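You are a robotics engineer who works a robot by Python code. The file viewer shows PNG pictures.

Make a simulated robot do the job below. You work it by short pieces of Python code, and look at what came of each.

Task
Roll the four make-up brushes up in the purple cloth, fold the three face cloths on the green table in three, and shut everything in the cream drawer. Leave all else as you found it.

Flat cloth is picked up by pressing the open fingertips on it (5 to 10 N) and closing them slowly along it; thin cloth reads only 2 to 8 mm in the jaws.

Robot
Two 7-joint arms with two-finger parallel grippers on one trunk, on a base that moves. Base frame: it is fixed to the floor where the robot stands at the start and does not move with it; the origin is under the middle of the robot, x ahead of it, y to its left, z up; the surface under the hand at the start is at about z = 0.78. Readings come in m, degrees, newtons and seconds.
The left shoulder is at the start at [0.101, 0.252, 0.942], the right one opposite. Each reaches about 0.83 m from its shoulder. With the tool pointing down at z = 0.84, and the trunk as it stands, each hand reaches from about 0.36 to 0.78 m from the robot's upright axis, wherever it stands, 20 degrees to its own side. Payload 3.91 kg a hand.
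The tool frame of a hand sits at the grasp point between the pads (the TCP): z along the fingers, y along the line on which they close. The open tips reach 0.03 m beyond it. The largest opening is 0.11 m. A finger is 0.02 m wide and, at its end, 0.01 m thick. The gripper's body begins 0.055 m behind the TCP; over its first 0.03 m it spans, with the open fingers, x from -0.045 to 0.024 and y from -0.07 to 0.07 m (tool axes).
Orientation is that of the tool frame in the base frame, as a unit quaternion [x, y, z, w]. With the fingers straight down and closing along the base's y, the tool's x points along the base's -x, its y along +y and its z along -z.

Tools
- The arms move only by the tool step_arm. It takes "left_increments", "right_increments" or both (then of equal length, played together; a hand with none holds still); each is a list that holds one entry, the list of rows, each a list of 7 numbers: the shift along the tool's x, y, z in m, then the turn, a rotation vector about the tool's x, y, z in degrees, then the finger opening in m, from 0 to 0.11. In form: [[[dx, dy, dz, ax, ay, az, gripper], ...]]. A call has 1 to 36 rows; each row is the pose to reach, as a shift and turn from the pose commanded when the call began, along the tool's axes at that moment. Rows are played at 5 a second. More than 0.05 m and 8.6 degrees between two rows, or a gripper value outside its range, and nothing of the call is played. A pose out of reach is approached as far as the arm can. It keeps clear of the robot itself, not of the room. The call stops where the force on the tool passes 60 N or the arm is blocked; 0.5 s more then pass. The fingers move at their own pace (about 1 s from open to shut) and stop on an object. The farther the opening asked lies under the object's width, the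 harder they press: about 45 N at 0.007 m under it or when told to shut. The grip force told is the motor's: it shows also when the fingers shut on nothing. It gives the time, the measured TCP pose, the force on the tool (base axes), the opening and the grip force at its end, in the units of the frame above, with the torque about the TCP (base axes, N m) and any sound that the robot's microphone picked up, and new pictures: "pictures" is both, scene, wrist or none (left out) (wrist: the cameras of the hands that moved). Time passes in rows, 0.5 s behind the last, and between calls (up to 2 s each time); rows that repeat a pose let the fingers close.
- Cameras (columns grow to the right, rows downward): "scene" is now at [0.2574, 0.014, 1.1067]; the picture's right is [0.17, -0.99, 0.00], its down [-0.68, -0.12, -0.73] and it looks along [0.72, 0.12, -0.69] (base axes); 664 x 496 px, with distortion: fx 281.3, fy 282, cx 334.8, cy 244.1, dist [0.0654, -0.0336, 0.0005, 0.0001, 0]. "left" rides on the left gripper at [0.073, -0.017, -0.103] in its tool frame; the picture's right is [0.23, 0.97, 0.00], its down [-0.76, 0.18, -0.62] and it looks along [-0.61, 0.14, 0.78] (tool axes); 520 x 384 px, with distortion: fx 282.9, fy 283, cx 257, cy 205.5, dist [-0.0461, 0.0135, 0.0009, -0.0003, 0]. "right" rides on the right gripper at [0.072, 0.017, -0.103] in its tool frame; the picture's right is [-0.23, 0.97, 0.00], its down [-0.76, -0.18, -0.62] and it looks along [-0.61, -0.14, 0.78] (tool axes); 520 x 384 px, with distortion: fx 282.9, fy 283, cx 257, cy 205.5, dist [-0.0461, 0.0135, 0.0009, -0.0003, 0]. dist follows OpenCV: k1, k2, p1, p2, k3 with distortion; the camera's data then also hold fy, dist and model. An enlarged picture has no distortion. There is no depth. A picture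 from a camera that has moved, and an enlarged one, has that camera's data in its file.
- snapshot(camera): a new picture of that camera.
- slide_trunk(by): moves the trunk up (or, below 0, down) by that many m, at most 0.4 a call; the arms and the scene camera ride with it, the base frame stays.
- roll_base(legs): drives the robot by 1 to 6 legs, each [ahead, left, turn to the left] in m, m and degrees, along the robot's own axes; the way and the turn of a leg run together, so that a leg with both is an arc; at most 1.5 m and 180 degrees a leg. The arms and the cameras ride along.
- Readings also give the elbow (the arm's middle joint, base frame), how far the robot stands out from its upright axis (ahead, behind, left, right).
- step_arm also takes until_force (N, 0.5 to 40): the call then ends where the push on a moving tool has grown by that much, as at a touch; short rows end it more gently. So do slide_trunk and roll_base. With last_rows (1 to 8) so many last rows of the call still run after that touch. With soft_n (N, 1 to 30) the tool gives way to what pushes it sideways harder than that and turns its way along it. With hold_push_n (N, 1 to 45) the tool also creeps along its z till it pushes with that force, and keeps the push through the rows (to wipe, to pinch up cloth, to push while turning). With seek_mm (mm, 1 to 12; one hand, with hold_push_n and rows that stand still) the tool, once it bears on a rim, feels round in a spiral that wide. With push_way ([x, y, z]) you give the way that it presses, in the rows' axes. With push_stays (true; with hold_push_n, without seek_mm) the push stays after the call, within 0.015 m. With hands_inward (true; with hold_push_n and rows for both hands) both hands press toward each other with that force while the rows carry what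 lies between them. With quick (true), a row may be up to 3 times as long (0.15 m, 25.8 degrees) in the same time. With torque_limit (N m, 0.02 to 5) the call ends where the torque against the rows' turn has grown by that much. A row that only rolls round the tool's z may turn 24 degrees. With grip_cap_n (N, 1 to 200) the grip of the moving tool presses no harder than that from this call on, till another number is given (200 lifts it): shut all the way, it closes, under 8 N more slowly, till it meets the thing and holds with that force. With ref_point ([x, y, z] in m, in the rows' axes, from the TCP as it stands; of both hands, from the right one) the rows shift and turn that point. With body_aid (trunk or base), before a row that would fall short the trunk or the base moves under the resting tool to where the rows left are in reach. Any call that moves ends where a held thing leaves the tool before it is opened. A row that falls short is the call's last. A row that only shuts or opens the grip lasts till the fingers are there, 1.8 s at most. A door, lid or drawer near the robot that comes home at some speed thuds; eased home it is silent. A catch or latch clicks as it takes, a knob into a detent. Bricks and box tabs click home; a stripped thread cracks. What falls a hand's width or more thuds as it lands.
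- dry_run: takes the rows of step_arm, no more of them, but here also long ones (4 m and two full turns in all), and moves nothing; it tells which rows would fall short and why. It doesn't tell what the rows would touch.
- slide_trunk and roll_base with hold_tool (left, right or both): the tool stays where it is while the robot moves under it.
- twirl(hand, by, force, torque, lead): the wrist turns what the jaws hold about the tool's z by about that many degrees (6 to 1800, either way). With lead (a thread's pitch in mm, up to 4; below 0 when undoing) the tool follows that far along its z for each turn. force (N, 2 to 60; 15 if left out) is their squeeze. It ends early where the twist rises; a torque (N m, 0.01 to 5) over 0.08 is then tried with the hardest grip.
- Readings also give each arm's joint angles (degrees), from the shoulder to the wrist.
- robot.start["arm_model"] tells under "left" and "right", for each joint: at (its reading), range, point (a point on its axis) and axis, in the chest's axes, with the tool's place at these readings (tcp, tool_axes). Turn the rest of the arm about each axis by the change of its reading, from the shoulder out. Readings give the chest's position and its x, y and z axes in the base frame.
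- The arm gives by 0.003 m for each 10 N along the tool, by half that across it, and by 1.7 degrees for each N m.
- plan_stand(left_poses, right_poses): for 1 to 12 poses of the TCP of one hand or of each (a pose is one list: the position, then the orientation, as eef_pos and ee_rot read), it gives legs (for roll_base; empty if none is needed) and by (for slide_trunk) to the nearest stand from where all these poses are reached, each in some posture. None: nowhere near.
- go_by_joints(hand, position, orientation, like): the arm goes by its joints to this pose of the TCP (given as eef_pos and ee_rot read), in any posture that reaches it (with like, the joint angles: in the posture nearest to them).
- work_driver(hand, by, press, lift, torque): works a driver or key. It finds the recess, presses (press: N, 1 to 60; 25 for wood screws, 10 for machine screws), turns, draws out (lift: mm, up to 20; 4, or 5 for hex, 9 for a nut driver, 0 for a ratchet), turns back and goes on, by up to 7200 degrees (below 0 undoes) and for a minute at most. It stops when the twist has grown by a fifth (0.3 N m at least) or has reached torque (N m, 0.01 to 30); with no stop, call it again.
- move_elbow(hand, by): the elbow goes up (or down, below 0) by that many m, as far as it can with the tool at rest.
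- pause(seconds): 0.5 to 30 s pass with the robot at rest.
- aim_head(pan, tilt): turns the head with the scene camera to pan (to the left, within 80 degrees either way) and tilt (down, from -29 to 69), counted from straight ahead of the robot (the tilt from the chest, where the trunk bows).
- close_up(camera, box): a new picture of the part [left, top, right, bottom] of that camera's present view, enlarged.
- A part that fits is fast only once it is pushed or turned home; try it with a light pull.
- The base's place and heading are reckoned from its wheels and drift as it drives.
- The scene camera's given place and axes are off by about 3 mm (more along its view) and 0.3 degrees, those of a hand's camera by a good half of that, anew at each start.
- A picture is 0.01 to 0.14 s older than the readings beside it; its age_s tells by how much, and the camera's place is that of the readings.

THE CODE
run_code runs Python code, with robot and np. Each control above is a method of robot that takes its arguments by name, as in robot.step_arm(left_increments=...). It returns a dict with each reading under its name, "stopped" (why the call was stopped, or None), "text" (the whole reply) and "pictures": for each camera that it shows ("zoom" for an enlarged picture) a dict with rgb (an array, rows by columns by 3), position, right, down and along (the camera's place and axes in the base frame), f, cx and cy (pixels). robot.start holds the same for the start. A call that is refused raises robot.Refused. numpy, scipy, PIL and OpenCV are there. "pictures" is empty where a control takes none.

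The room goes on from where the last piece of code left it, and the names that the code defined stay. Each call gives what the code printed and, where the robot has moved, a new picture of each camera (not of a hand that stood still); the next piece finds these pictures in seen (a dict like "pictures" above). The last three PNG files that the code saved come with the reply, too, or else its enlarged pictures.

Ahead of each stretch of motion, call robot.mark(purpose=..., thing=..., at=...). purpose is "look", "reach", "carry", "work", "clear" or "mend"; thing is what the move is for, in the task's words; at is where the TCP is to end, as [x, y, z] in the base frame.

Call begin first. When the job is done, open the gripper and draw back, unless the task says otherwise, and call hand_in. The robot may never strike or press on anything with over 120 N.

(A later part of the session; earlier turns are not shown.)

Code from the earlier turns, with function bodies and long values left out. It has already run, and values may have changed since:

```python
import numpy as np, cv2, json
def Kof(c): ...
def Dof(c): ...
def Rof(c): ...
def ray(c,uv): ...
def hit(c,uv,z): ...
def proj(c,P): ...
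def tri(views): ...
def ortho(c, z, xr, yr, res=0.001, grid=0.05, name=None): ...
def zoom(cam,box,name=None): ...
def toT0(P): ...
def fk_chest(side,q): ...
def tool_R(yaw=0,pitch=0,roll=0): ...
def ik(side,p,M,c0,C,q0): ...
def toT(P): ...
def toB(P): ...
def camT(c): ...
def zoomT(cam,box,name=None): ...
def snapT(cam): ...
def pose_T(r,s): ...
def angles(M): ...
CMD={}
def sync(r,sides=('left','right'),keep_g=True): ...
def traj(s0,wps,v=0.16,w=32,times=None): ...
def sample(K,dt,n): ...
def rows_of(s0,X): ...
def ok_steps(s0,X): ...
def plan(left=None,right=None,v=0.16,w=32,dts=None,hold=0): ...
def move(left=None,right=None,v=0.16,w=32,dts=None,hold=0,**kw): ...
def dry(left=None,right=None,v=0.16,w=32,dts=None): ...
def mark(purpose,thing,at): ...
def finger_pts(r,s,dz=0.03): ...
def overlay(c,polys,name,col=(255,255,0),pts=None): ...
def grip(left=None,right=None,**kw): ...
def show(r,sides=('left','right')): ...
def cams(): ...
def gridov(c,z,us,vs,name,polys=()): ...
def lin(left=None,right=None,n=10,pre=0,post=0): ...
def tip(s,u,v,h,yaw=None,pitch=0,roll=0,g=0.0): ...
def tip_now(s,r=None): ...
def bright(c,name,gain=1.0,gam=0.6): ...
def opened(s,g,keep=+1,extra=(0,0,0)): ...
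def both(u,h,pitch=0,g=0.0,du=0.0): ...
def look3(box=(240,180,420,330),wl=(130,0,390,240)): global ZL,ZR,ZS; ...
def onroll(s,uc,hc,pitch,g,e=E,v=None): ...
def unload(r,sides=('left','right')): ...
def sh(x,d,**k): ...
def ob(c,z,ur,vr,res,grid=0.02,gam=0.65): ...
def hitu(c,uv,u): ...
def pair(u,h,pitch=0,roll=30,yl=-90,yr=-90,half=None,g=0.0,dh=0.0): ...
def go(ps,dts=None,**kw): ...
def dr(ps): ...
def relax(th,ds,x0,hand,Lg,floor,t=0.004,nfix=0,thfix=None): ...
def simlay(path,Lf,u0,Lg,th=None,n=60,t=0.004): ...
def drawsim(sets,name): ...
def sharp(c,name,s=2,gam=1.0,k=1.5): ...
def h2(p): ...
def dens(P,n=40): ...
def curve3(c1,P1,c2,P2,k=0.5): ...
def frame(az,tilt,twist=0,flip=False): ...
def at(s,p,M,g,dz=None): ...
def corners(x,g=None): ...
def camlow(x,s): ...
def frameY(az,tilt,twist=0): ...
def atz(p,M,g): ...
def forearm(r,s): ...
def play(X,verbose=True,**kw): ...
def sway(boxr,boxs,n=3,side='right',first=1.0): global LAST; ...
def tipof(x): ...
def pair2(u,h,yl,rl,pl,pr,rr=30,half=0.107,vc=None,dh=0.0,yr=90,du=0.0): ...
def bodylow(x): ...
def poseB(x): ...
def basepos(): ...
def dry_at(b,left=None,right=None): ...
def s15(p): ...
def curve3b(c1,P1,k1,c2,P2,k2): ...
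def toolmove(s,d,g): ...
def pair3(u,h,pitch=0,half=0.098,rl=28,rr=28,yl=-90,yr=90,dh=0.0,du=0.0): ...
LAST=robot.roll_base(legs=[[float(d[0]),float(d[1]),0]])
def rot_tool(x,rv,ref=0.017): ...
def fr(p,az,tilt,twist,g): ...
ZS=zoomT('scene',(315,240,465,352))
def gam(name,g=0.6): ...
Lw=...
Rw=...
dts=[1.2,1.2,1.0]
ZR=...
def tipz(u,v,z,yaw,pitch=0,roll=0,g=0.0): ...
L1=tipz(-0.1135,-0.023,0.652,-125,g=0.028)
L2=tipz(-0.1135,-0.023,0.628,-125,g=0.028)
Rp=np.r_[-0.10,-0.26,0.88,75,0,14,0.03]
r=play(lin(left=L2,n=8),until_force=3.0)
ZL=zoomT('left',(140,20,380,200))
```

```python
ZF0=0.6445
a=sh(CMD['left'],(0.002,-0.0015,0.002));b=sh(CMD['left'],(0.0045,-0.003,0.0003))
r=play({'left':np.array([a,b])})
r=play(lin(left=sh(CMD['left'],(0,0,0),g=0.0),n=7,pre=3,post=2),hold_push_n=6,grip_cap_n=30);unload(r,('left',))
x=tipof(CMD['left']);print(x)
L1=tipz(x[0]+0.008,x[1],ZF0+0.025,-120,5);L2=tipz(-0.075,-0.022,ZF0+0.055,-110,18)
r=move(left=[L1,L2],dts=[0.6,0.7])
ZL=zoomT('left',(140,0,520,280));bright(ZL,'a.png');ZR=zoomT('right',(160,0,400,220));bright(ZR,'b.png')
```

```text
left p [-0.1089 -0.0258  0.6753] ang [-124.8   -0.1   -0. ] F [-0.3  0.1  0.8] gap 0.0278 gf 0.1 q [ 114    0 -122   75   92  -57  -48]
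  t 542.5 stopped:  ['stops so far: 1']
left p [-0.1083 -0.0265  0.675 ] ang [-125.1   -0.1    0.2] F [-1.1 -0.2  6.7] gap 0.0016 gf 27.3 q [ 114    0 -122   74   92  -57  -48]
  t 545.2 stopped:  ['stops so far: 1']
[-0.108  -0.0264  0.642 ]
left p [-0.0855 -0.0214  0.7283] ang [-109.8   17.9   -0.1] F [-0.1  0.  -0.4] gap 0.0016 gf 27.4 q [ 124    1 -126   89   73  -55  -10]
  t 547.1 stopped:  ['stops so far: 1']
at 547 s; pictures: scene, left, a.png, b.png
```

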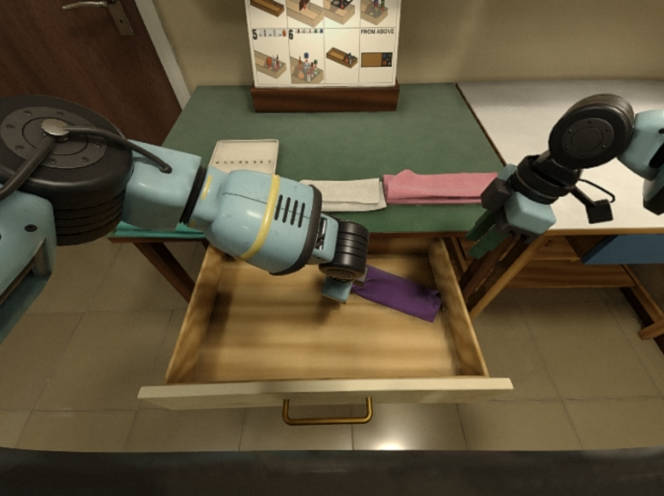

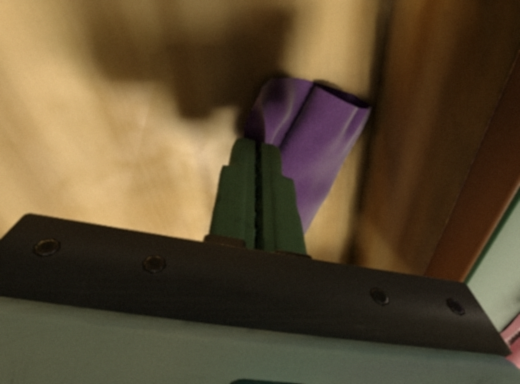

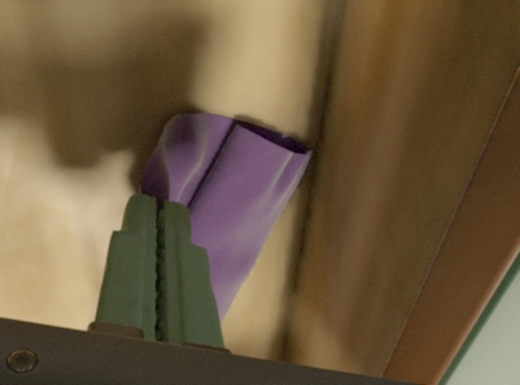

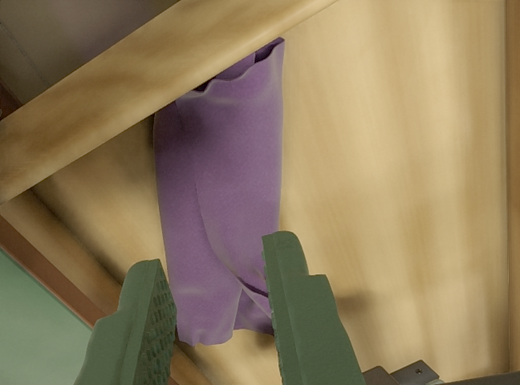

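```python
def bodypts(x,s):
    M=tool_R(*x[3:6]);P=[(a,b,c) for a in (-0.045,0.024) for b in np.linspace(-0.07,0.07,5) for c in np.linspace(-0.055,-0.115,7)]
    cy=-0.017 if s=='left' else 0.017
    P+=[(0.073+a,cy+b,-0.103+c) for a in (-0.02,0.022) for b in (-0.022,0.022) for c in (-0.03,0.012)]
    P+=[(0.05*np.cos(t),0.05*np.sin(t),c) for t in np.linspace(0,6.28,12) for c in (-0.13,-0.16,-0.19,-0.23)]
    g=x[6]/2;P+=[(a,sg*(g+b),c) for a in (-0.011,0.011) for sg in (1,-1) for b,c in ((0.01,0.03),(0.015,0.0),(0.016,-0.03),(0.02,-0.055))]
    return x[:3]+np.array(P)@M.T
BOX={'table':((-0.004,0.7),(-0.465,0.467),(0.755,0.781)),'front':((-0.306,-0.276),(-0.29,0.30),(0.6,0.756)),'wallR':((-0.29,0.05),(-0.268,-0.252),(0.6,0.747)),'wallL':((-0.29,0.05),(0.26,0.276),(0.6,0.747)),'back':((0.036,0.05),(-0.27,0.28),(0.6,0.747))}
def clear(X,s):
    out={}
    for k,B in BOX.items():
        lo=np.array([b[0] for b in B]);hi=np.array([b[1] for b in B])
        out[k]=float(min(np.linalg.norm(np.maximum(np.maximum(lo-P,P-hi),0),axis=1).min() for P in (bodypts(x,s) for x in X)).round(3))
    out['lowbody']=float(min(bodypts(x,s)[:78,2].min() for x in X).round(3))
    return out
print(hit(ZL,[(236,122),(309,152)],0.655))
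Lw=[tipz(-0.037,-0.03,0.70,-102,36),tipz(0.002,-0.04,0.673,-96,51)]
X=plan(Lw,dts=[0.9,0.9])['left'];print(clear(X,'left'));r=dry(left=Lw)
```

```text
[[-0.0189 -0.0049  0.655 ]
 [ 0.026  -0.0297  0.655 ]]
{'table': 0.015, 'front': 0.061, 'wallR': 0.163, 'wallL': 0.191, 'back': 0.027, 'lowbody': 0.669}
8 rows; every row is in reach
at 547 s; pictures: scene
```

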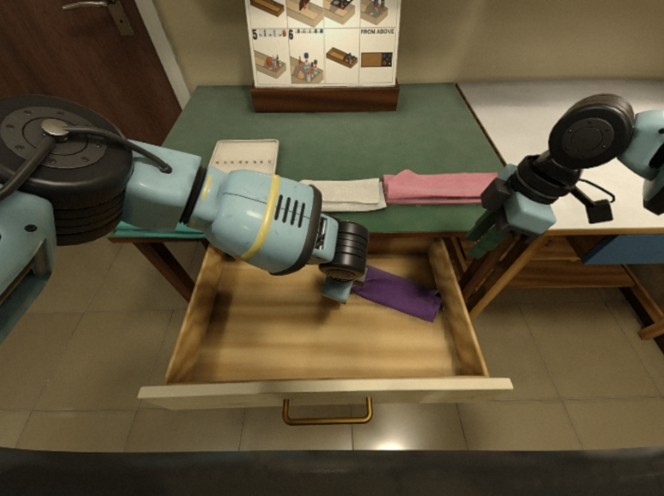

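```python
mark('mend','roll of make-up brushes',Lw[-1])
r=move(left=Lw,dts=[1.0,1.0],until_force=6);print(forearm(r,'left'))
ZL=zoomT('left',(140,0,520,280));bright(ZL,'a.png');ZR=zoomT('right',(160,0,400,220));sharp(ZR,'b.png',k=1.0,s=1.5);gam('b.png')
```

```text
left p [-0.0225 -0.0397  0.6928] ang [-96.2  51.1  -0.1] F [-0.  -0.2 -0.4] gap 0.0016 gf 27.6 q [ 108   -2 -125   79   25  -68   23]
  t 551.0 stopped:  ['stops so far: 1']
(array([-0.204,  0.208,  0.995]), array([-0.17 , -0.039,  0.812]), np.float64(0.173))
at 551 s; pictures: scene, left, a.png, b.png
```

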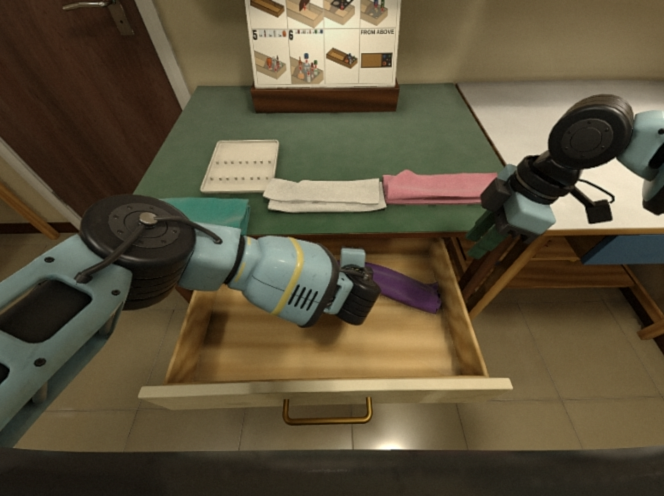

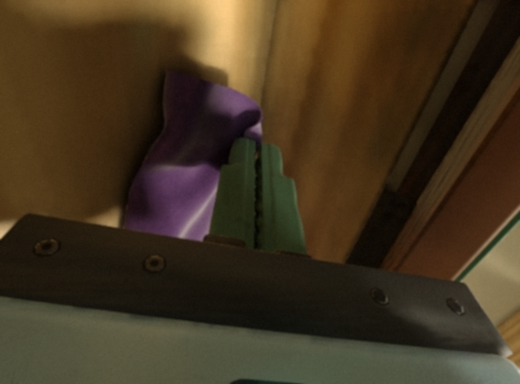

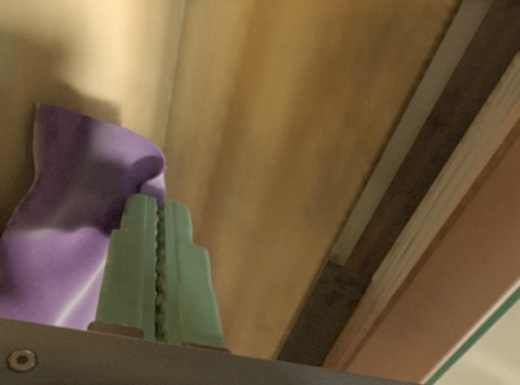

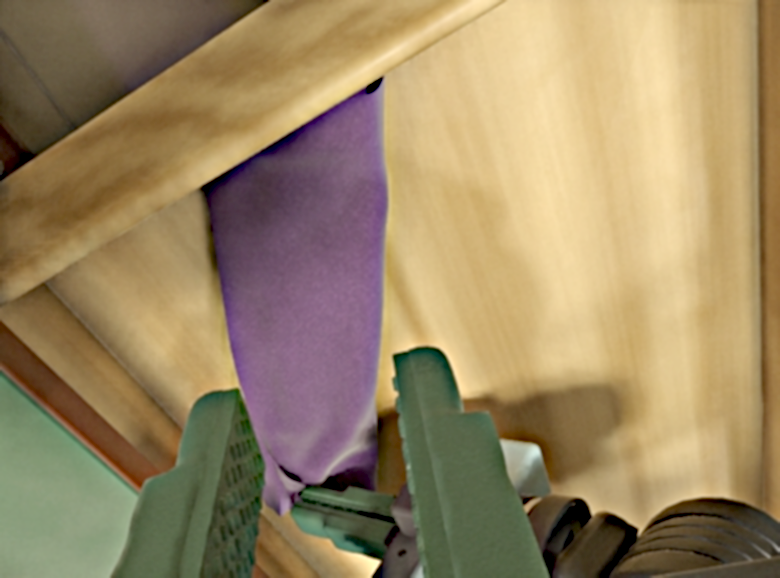

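```python
ZS=zoomT('scene',(345,245,455,328));sharp(ZS,'a.png',k=1.0,s=1.5);gam('a.png')
ZR2=zoomT('right',(220,130,340,215));sharp(ZR2,'b.png',k=1.0,s=1.5);gam('b.png')
ZL2=zoomT('left',(150,50,320,180));sharp(ZL2,'c.png',k=1.0,s=1.5);gam('c.png')
print('near',hit(ZR,[s15(p) for p in [(383,100),(386,220),(380,340),(376,450)]],0.658).round(3)[:,:2].tolist())
print('far',hit(ZR,[s15(p) for p in [(206,190),(222,290),(240,390),(265,480)]],0.665).round(3)[:,:2].tolist())
```

```text
near [[-0.135, -0.226], [-0.117, -0.181], [-0.089, -0.125], [-0.055, -0.056]]
far [[-0.059, -0.235], [-0.039, -0.194], [-0.015, -0.142], [0.009, -0.078]]
at 551 s; pictures: a.png, b.png, c.png
```

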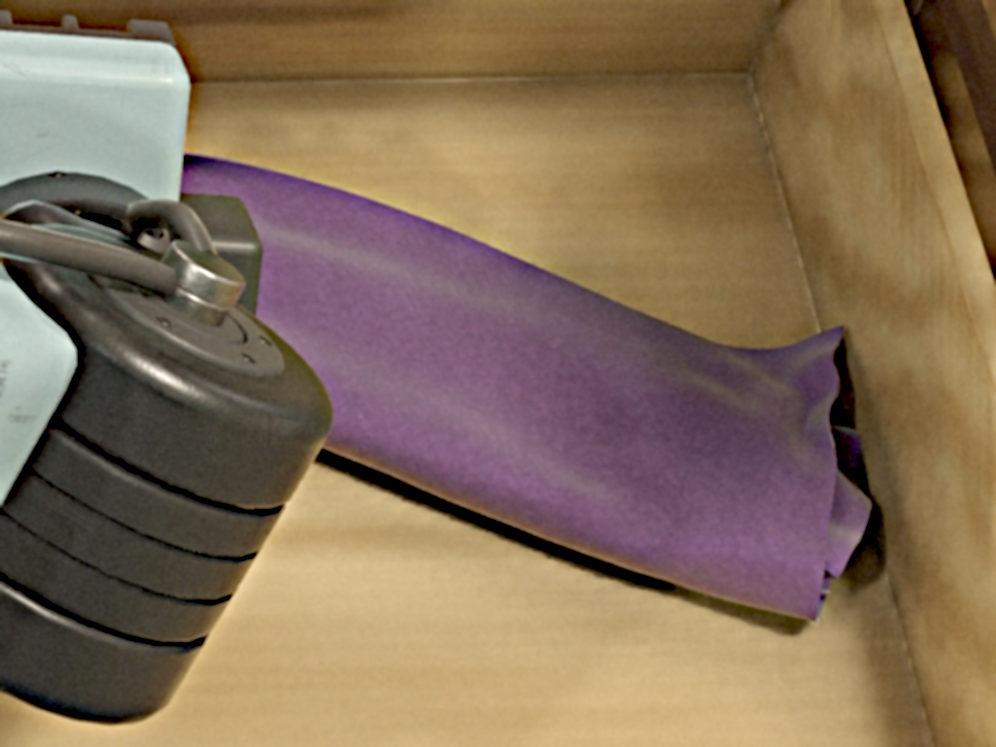

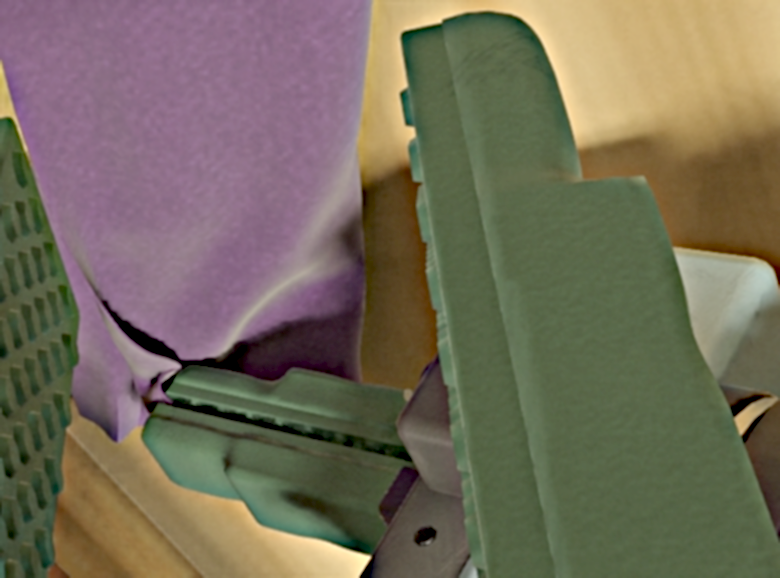

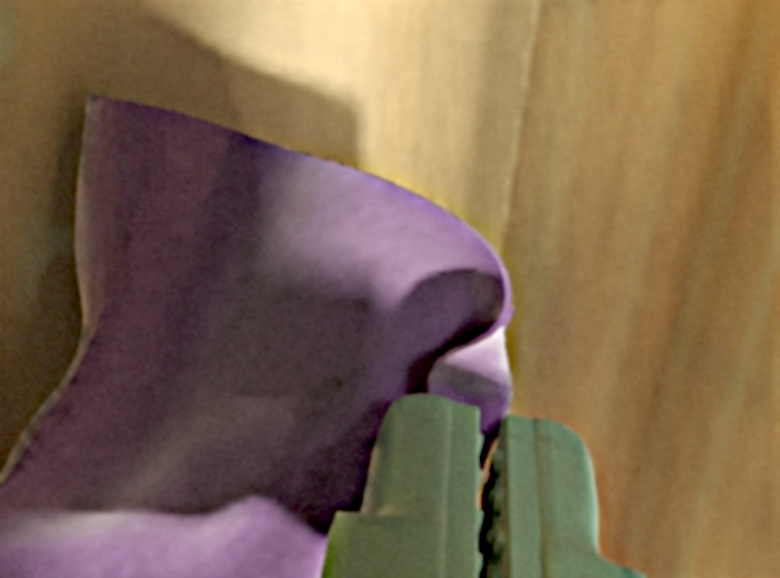

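```python
x=CMD['left'].copy()
L1=sh(x,(0.001,0,0.005),g=0.015)
L2=tipz(-0.012,-0.038,0.695,-96,51,g=0.018)
L3=tipz(-0.075,-0.02,0.745,-90,35,roll=-10,g=0.03)
L4=tipz(-0.09,0.06,0.79,-90,20,roll=-25,g=0.04)
Lw=[L1,L2,L3,L4];X=plan(Lw,dts=[0.5,0.5,0.8,0.8])['left'];print(clear(X,'left'));r=dry(left=Lw)
if 'every row' in r['text'] and clear(X,'left')['table']>0.01:
    mark('clear','roll of make-up brushes',L4)
    r=move(left=Lw,dts=[0.5,0.5,0.8,0.8])
    ZS=zoomT('scene',(315,240,465,352));sharp(ZS,'a.png',k=1.0);gam('a.png')
    ZR=zoomT('right',(160,0,400,220));sharp(ZR,'b.png',k=1.0,s=1.5);gam('b.png')
    ZL=zoomT('left',(200,0,460,200));sharp(ZL,'c.png',k=1.0,s=1.5);gam('c.png')
```

```text
{'table': 0.015, 'front': 0.062, 'wallR': 0.163, 'wallL': 0.118, 'back': 0.022, 'lowbody': 0.67}
11 rows; every row is in reach
left p [-0.1015  0.072   0.8166] ang [-89.9  20.3 -25. ] F [ 0.4  0.2 -0.1] gap 0.0396 gf 0.0 q [ 122   38 -111  117   58  -46    9]
  t 554.0 stopped:  ['stops so far: 1']
at 554 s; pictures: scene, left, a.png, b.png, c.png
```

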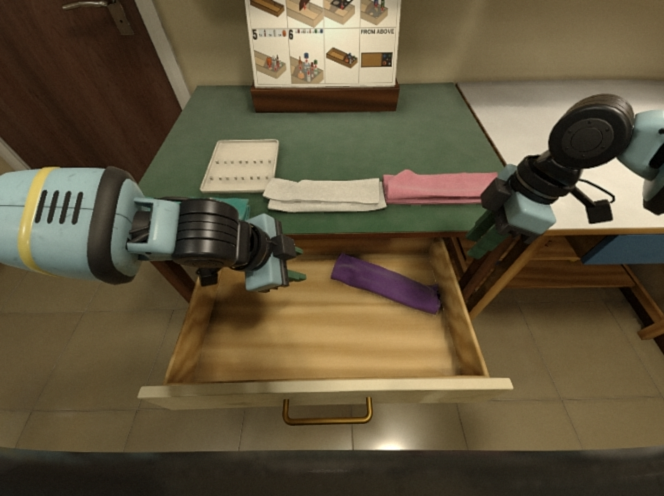

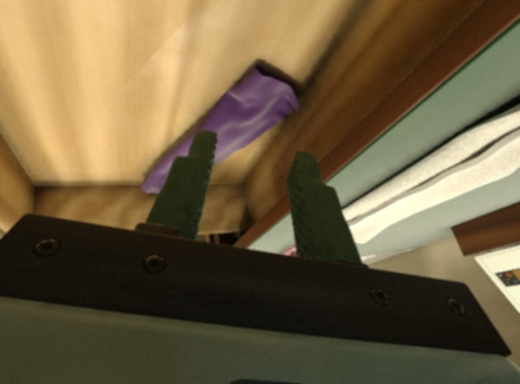

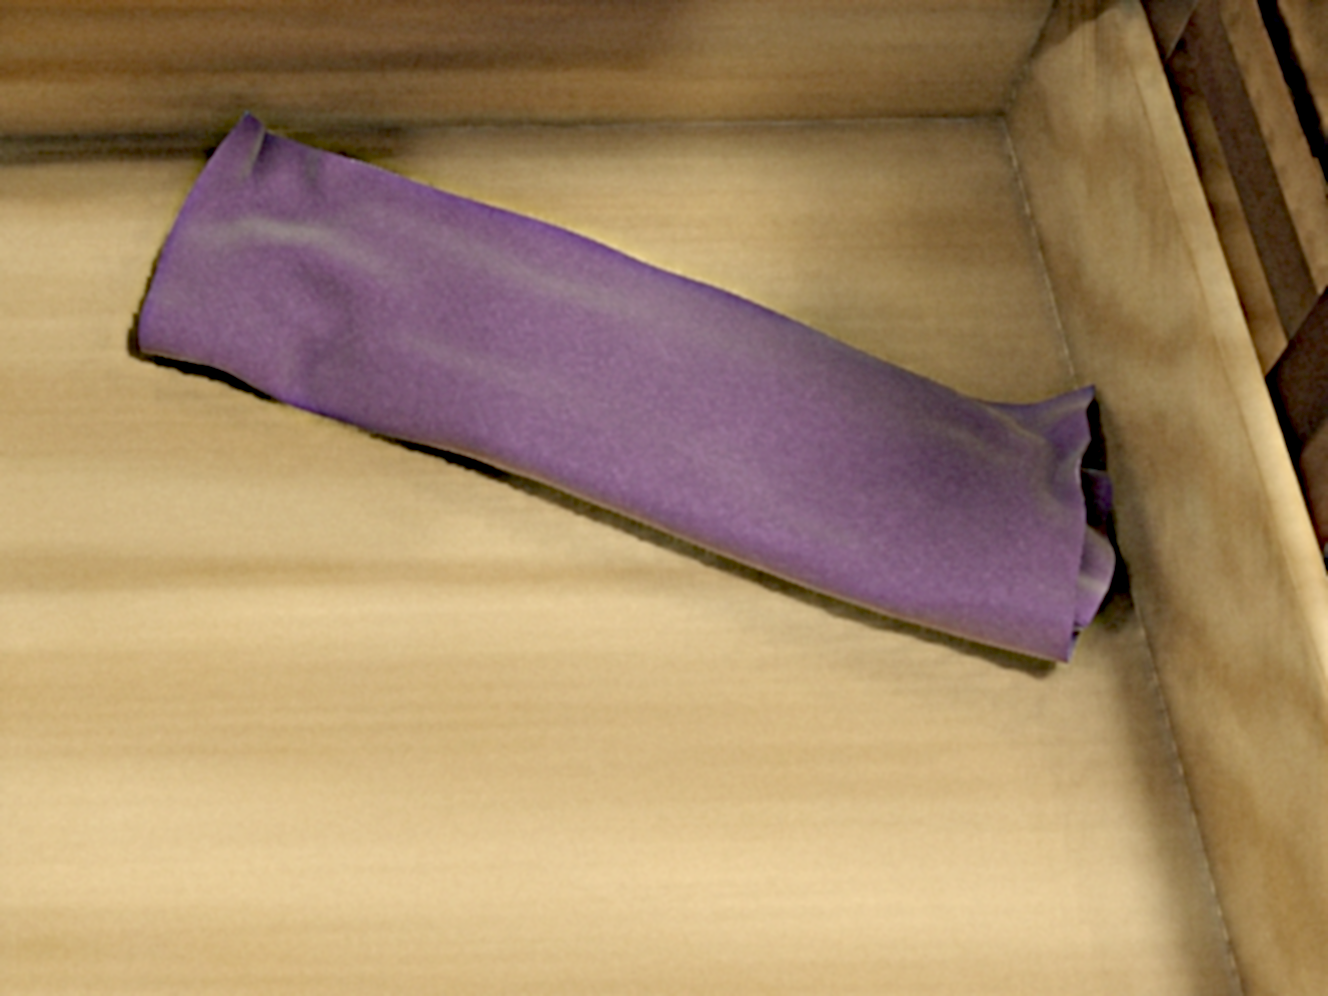

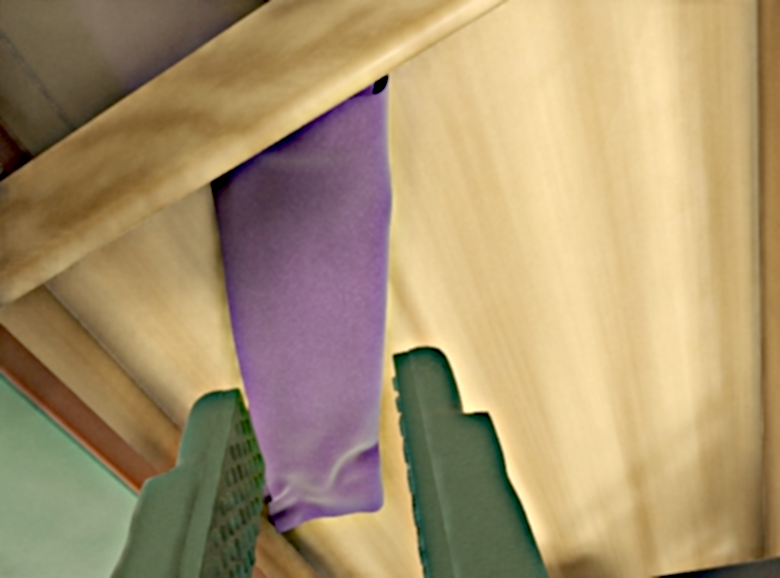

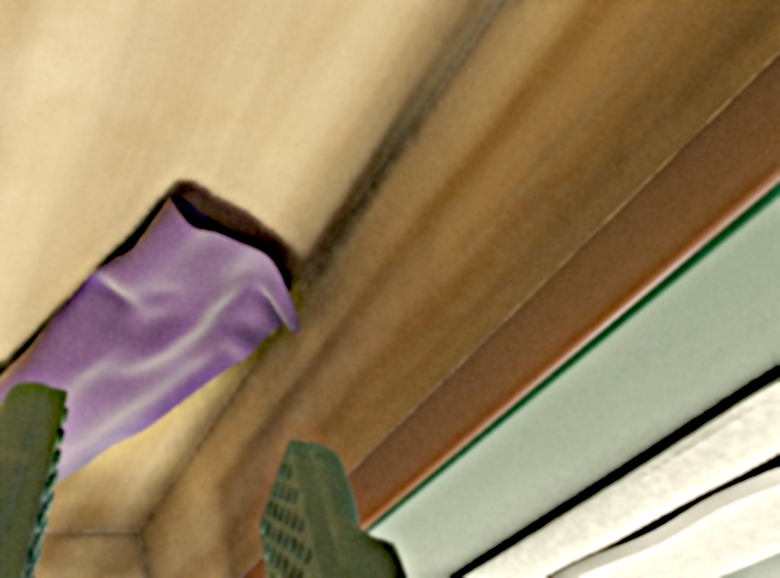

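```python
fe=curve3b(ZS,[(400,176),(550,225),(700,283),(850,345),(980,400)],0.5,ZR,[(214,185),(228,290),(240,385),(255,450),(272,510)],1/1.5);print('free edge',fe.round(3))
ne=curve3b(ZS,[(400,436),(600,503),(800,578),(1000,640)],0.5,ZR,[(388,78),(391,200),(386,350),(381,450),(382,505)],1/1.5);print('near',ne.round(3))
nn=np.array([0.9,-0.436]);print((fe[:,:2]@nn).round(3),(ne[:,:2]@nn).round(3))
ZRf=zoomT('right',(0,0,260,190));bright(ZRf,'a.png',1.8,0.6)
ZSf=zoomT('scene',(440,240,664,450));bright(ZSf,'b.png',1.5,0.6)
```

```text
free edge [[ 0.01  -0.077  0.664  0.   ]
 [-0.005 -0.118  0.661  0.   ]
 [-0.023 -0.158  0.657  0.   ]
 [-0.043 -0.197  0.655  0.   ]
 [-0.059 -0.229  0.652  0.   ]]
near [[-0.067 -0.071  0.654  0.   ]
 [-0.091 -0.121  0.658  0.   ]
 [-0.113 -0.169  0.659  0.   ]
 [-0.133 -0.215  0.662  0.   ]]
[0.043 0.047 0.048 0.047 0.047] [-0.029 -0.029 -0.028 -0.026]
at 554 s; pictures: a.png, b.png
```

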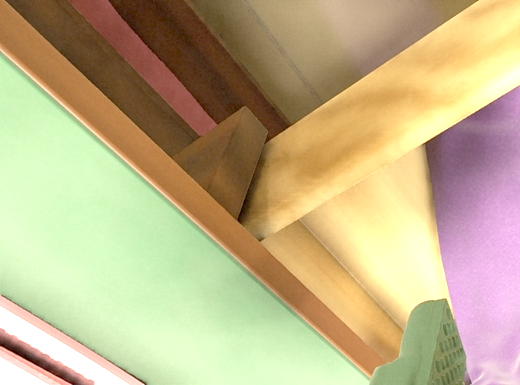

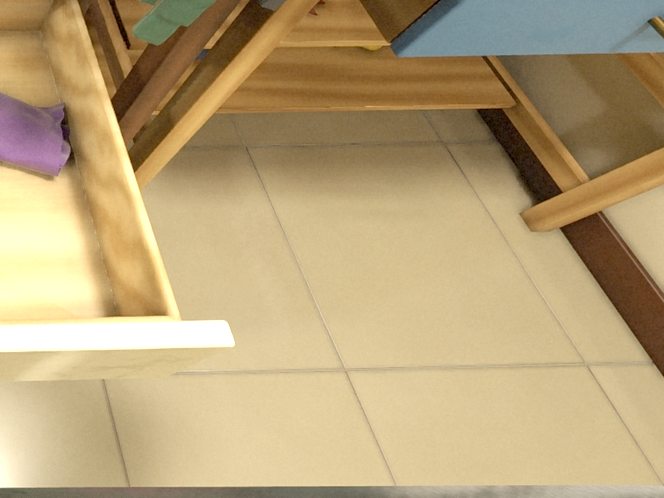

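```python
na=np.array([0.9,-0.436,0]);aa=np.array([0.436,0.9,0])
Ms=frame(-25.8,45,0);print(angles(Ms))
def stroke(n,z,a=-0.16,g=0.08): return atz(n*na+a*aa+[0,0,z],Ms,g)
Lm=np.r_[-0.125,-0.03,0.79,-60,32,-25,0.07]
S0=stroke(0.004,0.705);S1=stroke(0.004,0.668);S2=stroke(0.044,0.668);S3=stroke(0.035,0.71)
X=plan([Lm,S0,S1,S2,S3])['left'];print(clear(X,'left'),camlow(S1,'left'))
Rp=np.r_[-0.08,-0.31,0.89,80,0,14,0.03]
r=dry(left=[Lm,S0,S1,S2,S3])
```

```text
[-34.3588  39.5404 -23.5202]
{'table': 0.022, 'front': 0.029, 'wallR': 0.041, 'wallL': 0.12, 'back': 0.038, 'lowbody': 0.686} [-0.2047 -0.0977  0.7104]
16 rows; every row is in reach
at 554 s; pictures: scene
```

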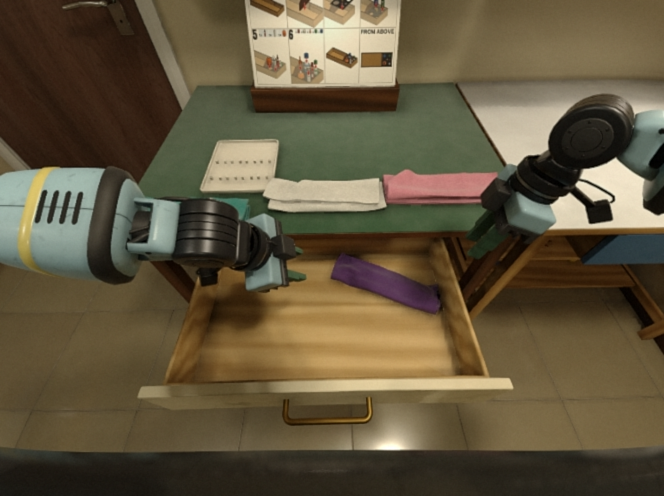

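```python
mark('mend','roll of make-up brushes',S1)
S0=stroke(0.008,0.70)
r=move(left=[Lm,S0],dts=[1.0,1.1],hold=1)
ZLa=zoomT('left',(60,30,460,326))
r=play(lin(left=stroke(0.008,0.66),n=12),until_force=1.5);print(tipof(CMD['left']),corners(CMD['left'])[:,2].min())
ZL=zoomT('left',(60,30,460,326));bright(ZLa,'a.png');bright(ZL,'b.png');ZR=zoomT('right',(160,0,400,220));bright(ZR,'c.png')
```

```text
left p [-0.0827 -0.1381  0.7216] ang [-34.3  39.7 -23.3] F [ 0.   0.2 -0.1] gap 0.08 gf 0.1 q [ 91   1 -97  84  17 -65  77]
  t 556.7 stopped:  ['stops so far: 1']
left p [-0.0827 -0.1381  0.6859] ang [-34.5  39.7 -23.4] F [-0.  -0.1  0.6] gap 0.08 gf 0.0 q [ 88   0 -98  79  13 -61  78]
  t 559.8 stopped: stopped in row 12 (left hand): the force on the tool changed by as much as was asked; the commanded pose now l ['stops so far: 1']
[-0.0636 -0.1473  0.6647] 0.657615728752538
at 560 s; pictures: scene, left, a.png, b.png, c.png
```

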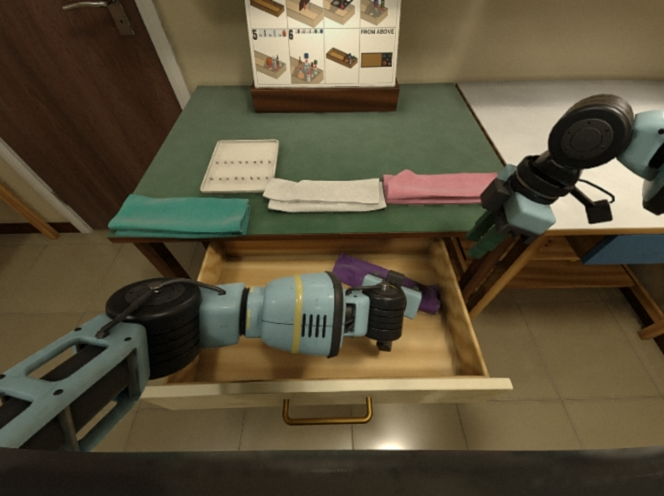

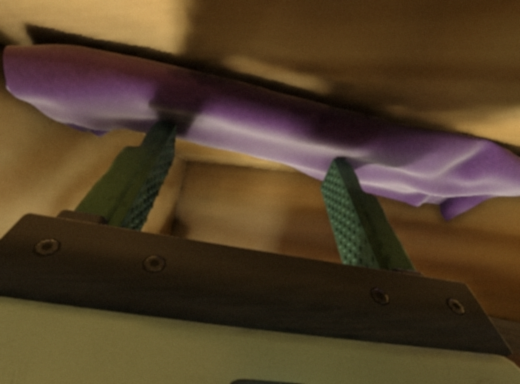

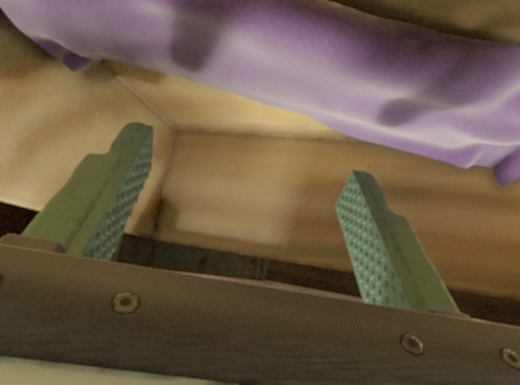

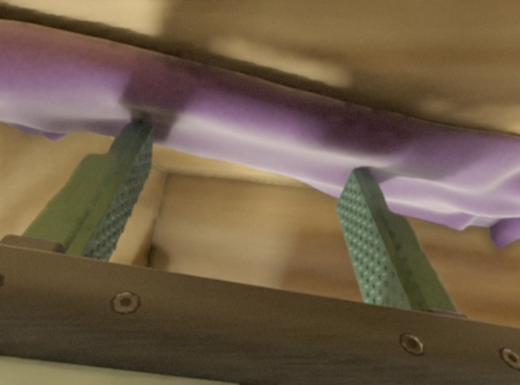

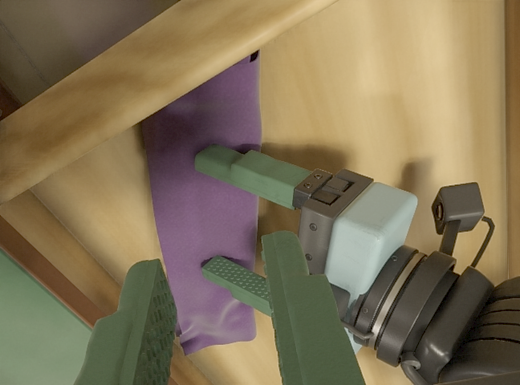

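```python
import inspect
print(CMD)
s=robot.snapshot(camera='scene')
l=robot.snapshot(camera='left')
from PIL import Image
Image.fromarray(s['pictures']['scene']['rgb']).resize((1328,992),Image.LANCZOS).save('s.png')
Image.fromarray(l['pictures']['left']['rgb']).resize((1040,768),Image.LANCZOS).save('l.png')
```

```text
{'left': array([ -0.0827,  -0.1381,   0.6859, -34.3588,  39.5404, -23.5202,   0.08  ]), 'right': array([-0.1 , -0.26,  0.88, 75.  ,  0.  , 14.  ,  0.03])}
at 560 s; pictures: s.png, l.png
```

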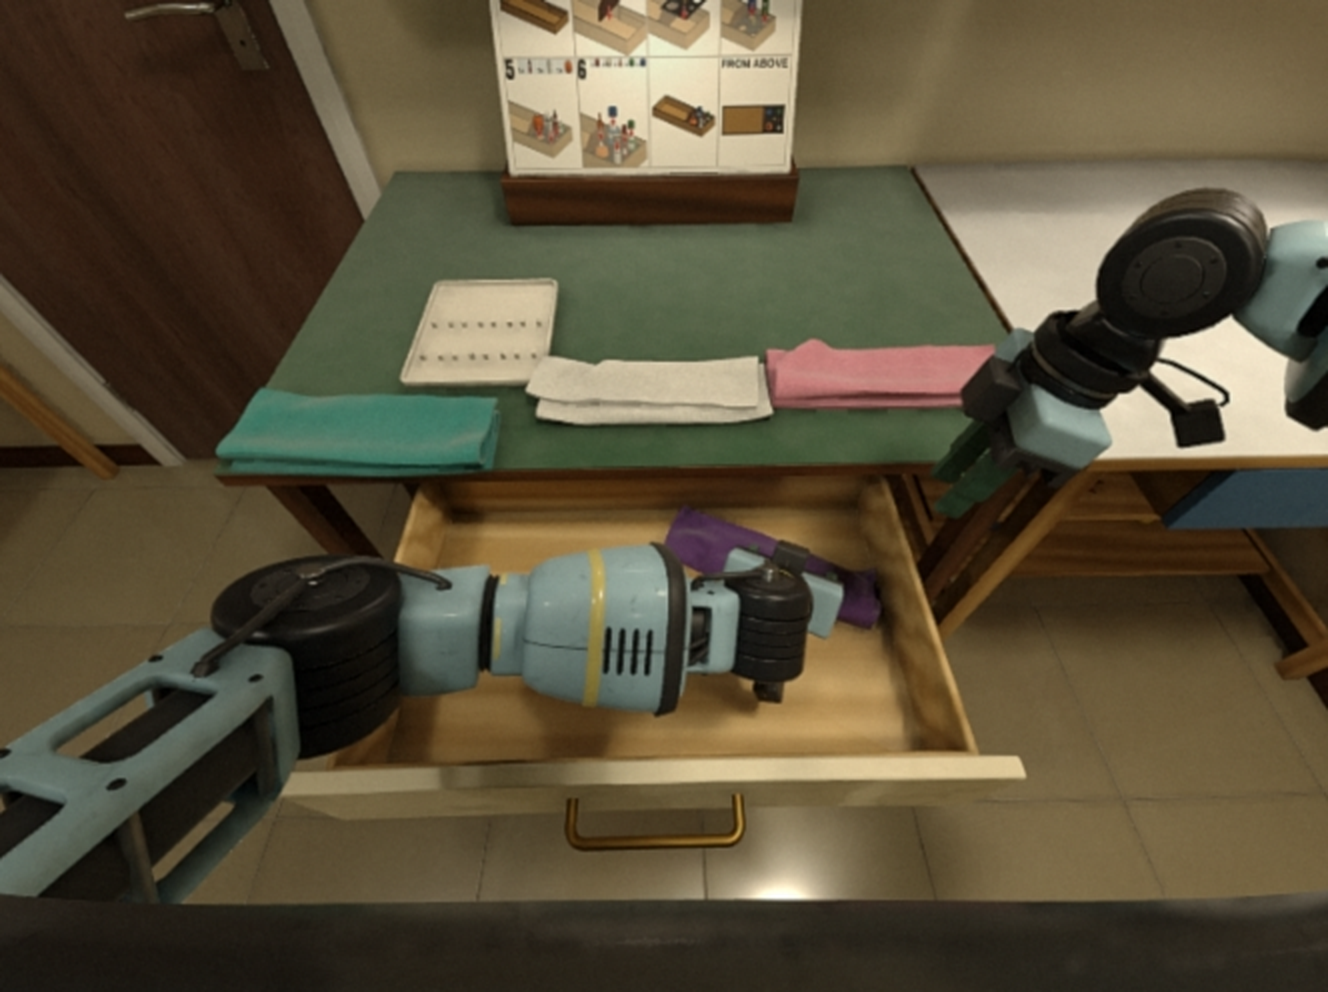

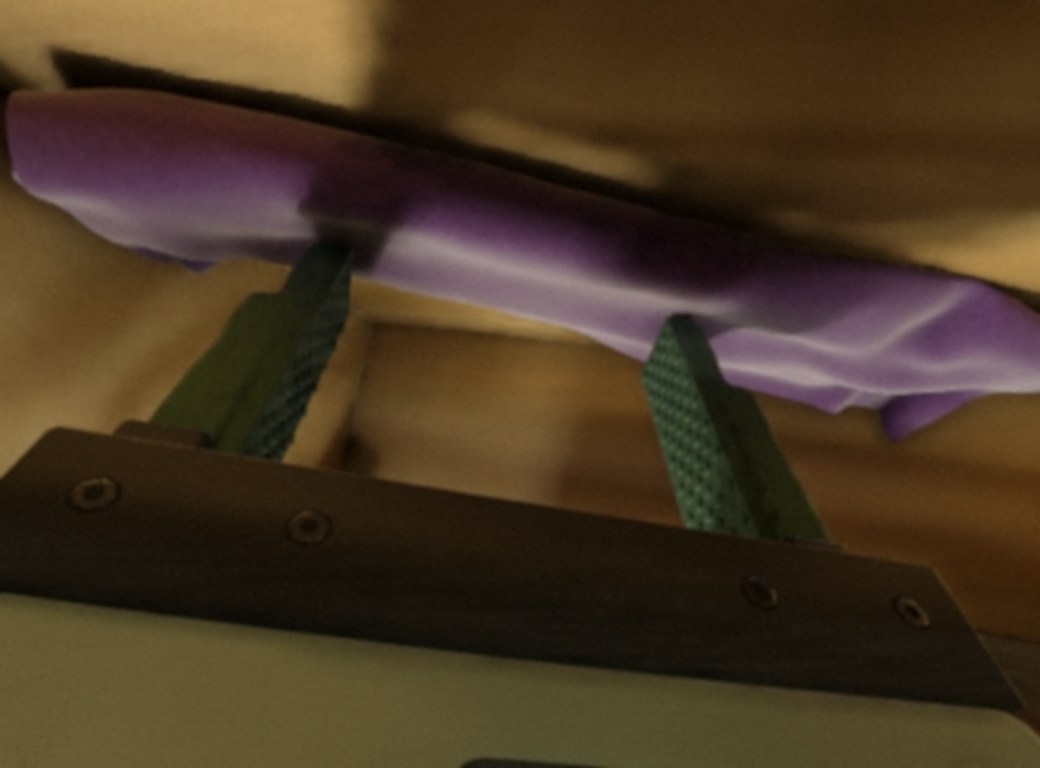

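```python
print(na,aa)
X=lin(left=stroke(0.044,0.664),n=8,post=1)
print(clear(X['left'],'left'))
mark('work','roll of brushes in the purple cloth',stroke(0.044,0.664))
r=play(X,until_force=14,pictures='both')
```

```text
[ 0.9   -0.436  0.   ] [0.436 0.9   0.   ]
{'table': 0.021, 'front': 0.035, 'wallR': 0.039, 'wallL': 0.294, 'back': 0.037, 'lowbody': 0.682}
left p [-0.0488 -0.1539  0.6851] ang [-34.3  39.7 -23.3] F [-0.3  0.2  0.3] gap 0.08 gf 0.0 q [ 88  -4 -96  69  16 -56  73]
  t 562.0 stopped:  ['stops so far: 1']
at 562 s; pictures: scene, left
```

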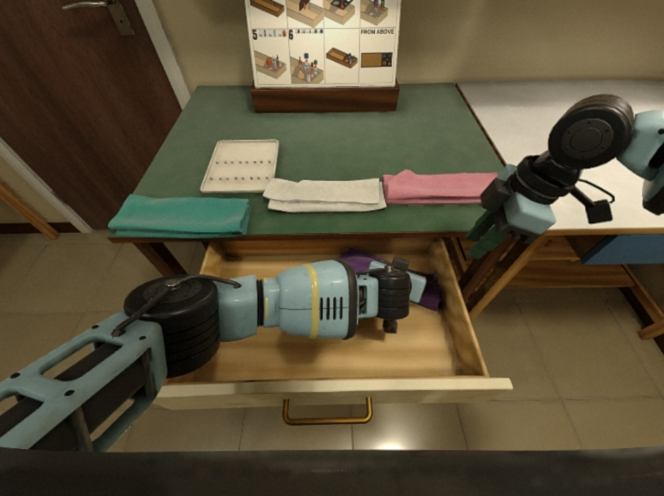

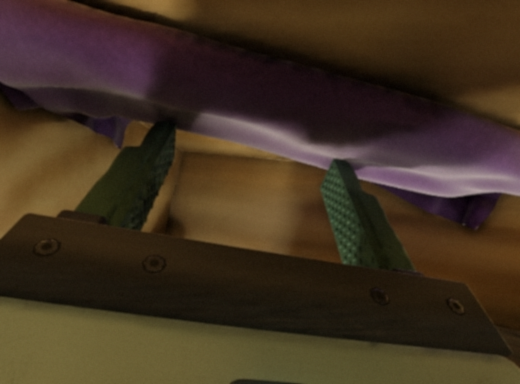

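```python
W=[stroke(0.034,0.705),tipz(-0.075,-0.09,0.79,-45,30,-15,0.06),tipz(-0.05,0.06,0.86,-80,20,-3,0.04),tipz(-0.01,0.125,0.865,-90,14,0,0.035)]
X=plan(left=W)
print(len(X['left']),clear(X['left'],'left'))
for x in X['left'][:10]: print(x.round(3),clear([x],'left'))
dry(left=W)
```

```text
16 {'table': 0.023, 'front': 0.053, 'wallR': 0.041, 'wallL': 0.167, 'back': 0.04, 'lowbody': 0.694}
[ -0.052  -0.153   0.697 -34.359  39.54  -23.52    0.08 ] {'table': 0.023, 'front': 0.062, 'wallR': 0.041, 'wallL': 0.308, 'back': 0.04, 'lowbody': 0.694}
[ -0.057  -0.151   0.719 -34.359  39.54  -23.52    0.08 ] {'table': 0.03, 'front': 0.057, 'wallR': 0.044, 'wallL': 0.307, 'back': 0.045, 'lowbody': 0.716}
[ -0.064  -0.144   0.742 -34.968  38.857 -22.942   0.079] {'table': 0.029, 'front': 0.053, 'wallR': 0.051, 'wallL': 0.305, 'back': 0.052, 'lowbody': 0.741}
[ -0.075  -0.127   0.769 -37.595  36.084 -20.564   0.073] {'table': 0.023, 'front': 0.065, 'wallR': 0.072, 'wallL': 0.3, 'back': 0.064, 'lowbody': 0.774}
[ -0.086  -0.104   0.796 -41.369  32.576 -17.461   0.065] {'table': 0.035, 'front': 0.08, 'wallR': 0.103, 'wallL': 0.293, 'back': 0.083, 'lowbody': 0.809}
[ -0.09   -0.082   0.816 -45.27   29.858 -14.85    0.06 ] {'table': 0.046, 'front': 0.1, 'wallR': 0.133, 'wallL': 0.278, 'back': 0.098, 'lowbody': 0.837}
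[ -0.089  -0.061   0.832 -49.672  28.057 -12.77    0.056] {'table': 0.054, 'front': 0.12, 'wallR': 0.161, 'wallL': 0.264, 'back': 0.107, 'lowbody': 0.853}
[ -0.086  -0.039   0.846 -55.04   26.49  -10.71    0.052] {'table': 0.064, 'front': 0.142, 'wallR': 0.189, 'wallL': 0.253, 'back': 0.116, 'lowbody': 0.867}
[ -0.082  -0.017   0.859 -60.945  25.075  -8.723   0.049] {'table': 0.072, 'front': 0.162, 'wallR': 0.218, 'wallL': 0.245, 'back': 0.123, 'lowbody': 0.88}
[ -0.077   0.006   0.871 -66.958  23.732  -6.863   0.046] {'table': 0.079, 'front': 0.174, 'wallR': 0.247, 'wallL': 0.241, 'back': 0.129, 'lowbody': 0.892}
16 rows; every row is in reach
at 562 s; pictures: scene
```

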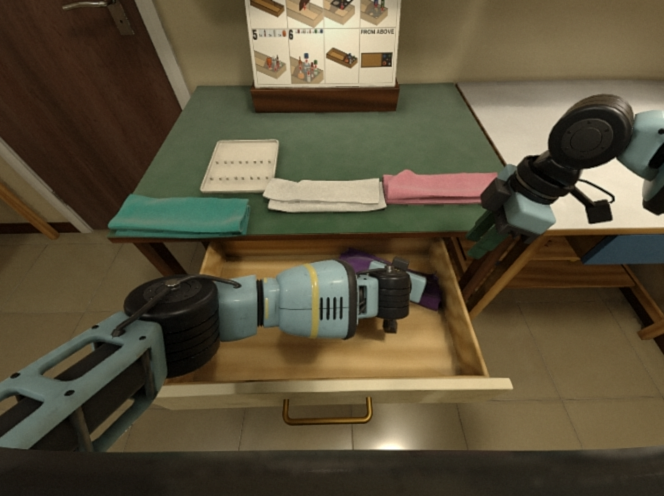

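```python
mark('clear','roll of brushes in the purple cloth',W[-1])
r=move(left=W,pictures='both')
print(forearm(r,'left'))
c=zoomT('scene',[310,225,470,335],'z1.png')
c2=zoomT('scene',[240,150,420,240],'z2.png')
```

```text
left p [-0.0171  0.126   0.8941] ang [-90.1  14.   -0.2] F [-0.4  0.1  0. ] gap 0.0339 gf 0.2 q [122  31 -93  95  78 -82 -24]
  t 565.7 stopped:  ['stops so far: 1']
(array([-0.219,  0.392,  1.091]), array([-0.063,  0.127,  1.078]), np.float64(0.305))
at 566 s; pictures: scene, left, z1.png, z2.png
```

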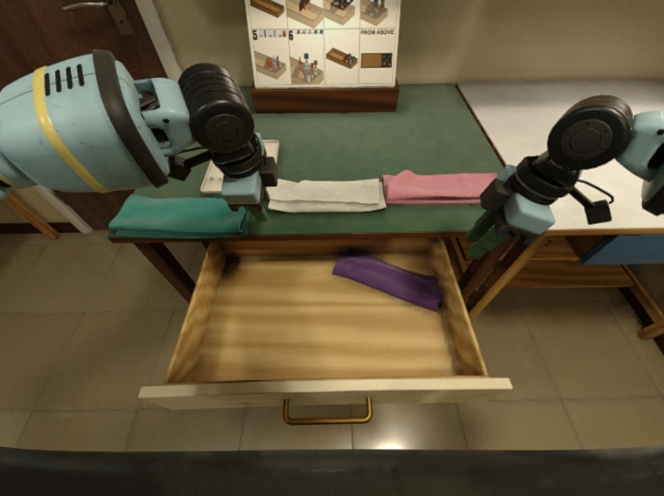

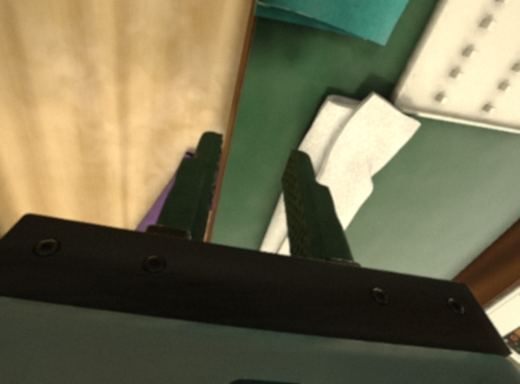

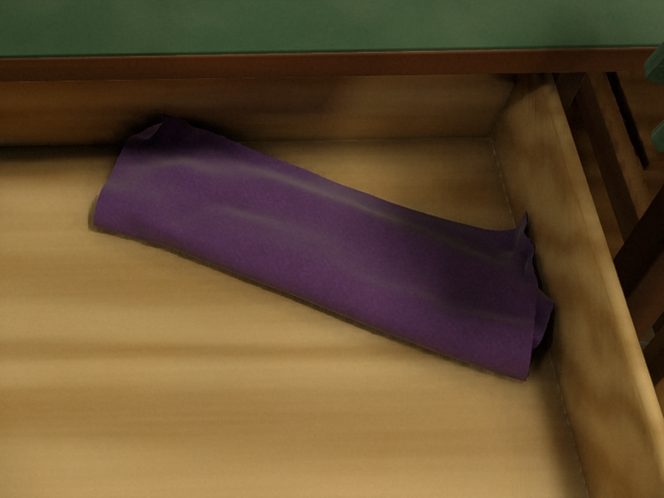

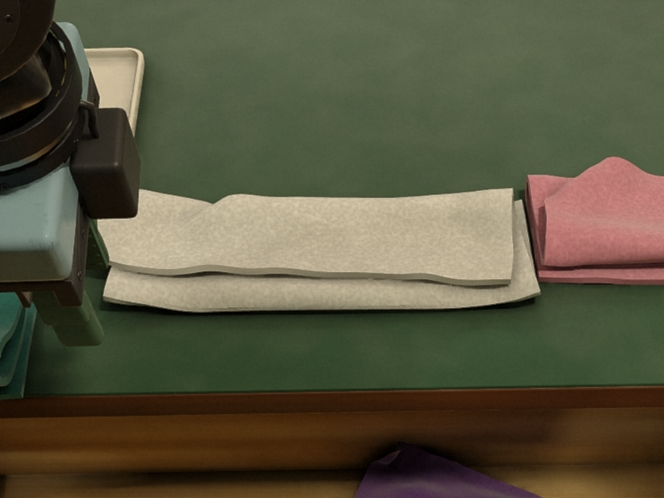

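```python
cl=zoomT('left',[290,70,440,200],'z1.png')
cr=zoomT('scene',[340,172,400,217],'z2.png')
for nm,uv in dict(nearL=(104,298),near1=(180,310),near2=(330,309),near3=(470,307),nearR=(539,293),topL=(112,264),top1=(230,270),top2=(400,275),topR=(512,281),farR=(513,189),farM=(330,197),farL=(142,190)).items():
    print(nm,hit(c2,np.array(uv),0.783).round(3),hit(c2,np.array(uv),0.79).round(3))
print(cl['rgb'].shape, cl['position'])
```

```text
nearL [0.078 0.139 0.783] [0.071 0.136 0.79 ]
near1 [0.066 0.09  0.783] [0.059 0.089 0.79 ]
near2 [ 0.065 -0.003  0.783] [ 0.058 -0.003  0.79 ]
near3 [ 0.064 -0.091  0.783] [ 0.057 -0.089  0.79 ]
nearR [ 0.075 -0.136  0.783] [ 0.068 -0.134  0.79 ]
topL [0.109 0.137 0.783] [0.102 0.135 0.79 ]
top1 [0.101 0.06  0.783] [0.094 0.059 0.79 ]
top2 [ 0.094 -0.049  0.783] [ 0.086 -0.048  0.79 ]
topR [ 0.086 -0.12   0.783] [ 0.079 -0.118  0.79 ]
farR [ 0.177 -0.132  0.783] [ 0.168 -0.13   0.79 ]
farM [ 0.172 -0.005  0.783] [ 0.163 -0.005  0.79 ]
farL [0.183 0.125 0.783] [0.174 0.123 0.79 ]
(385, 520, 3) [-0.0584  0.1985  0.9898]
at 566 s; pictures: z1.png, z2.png
```

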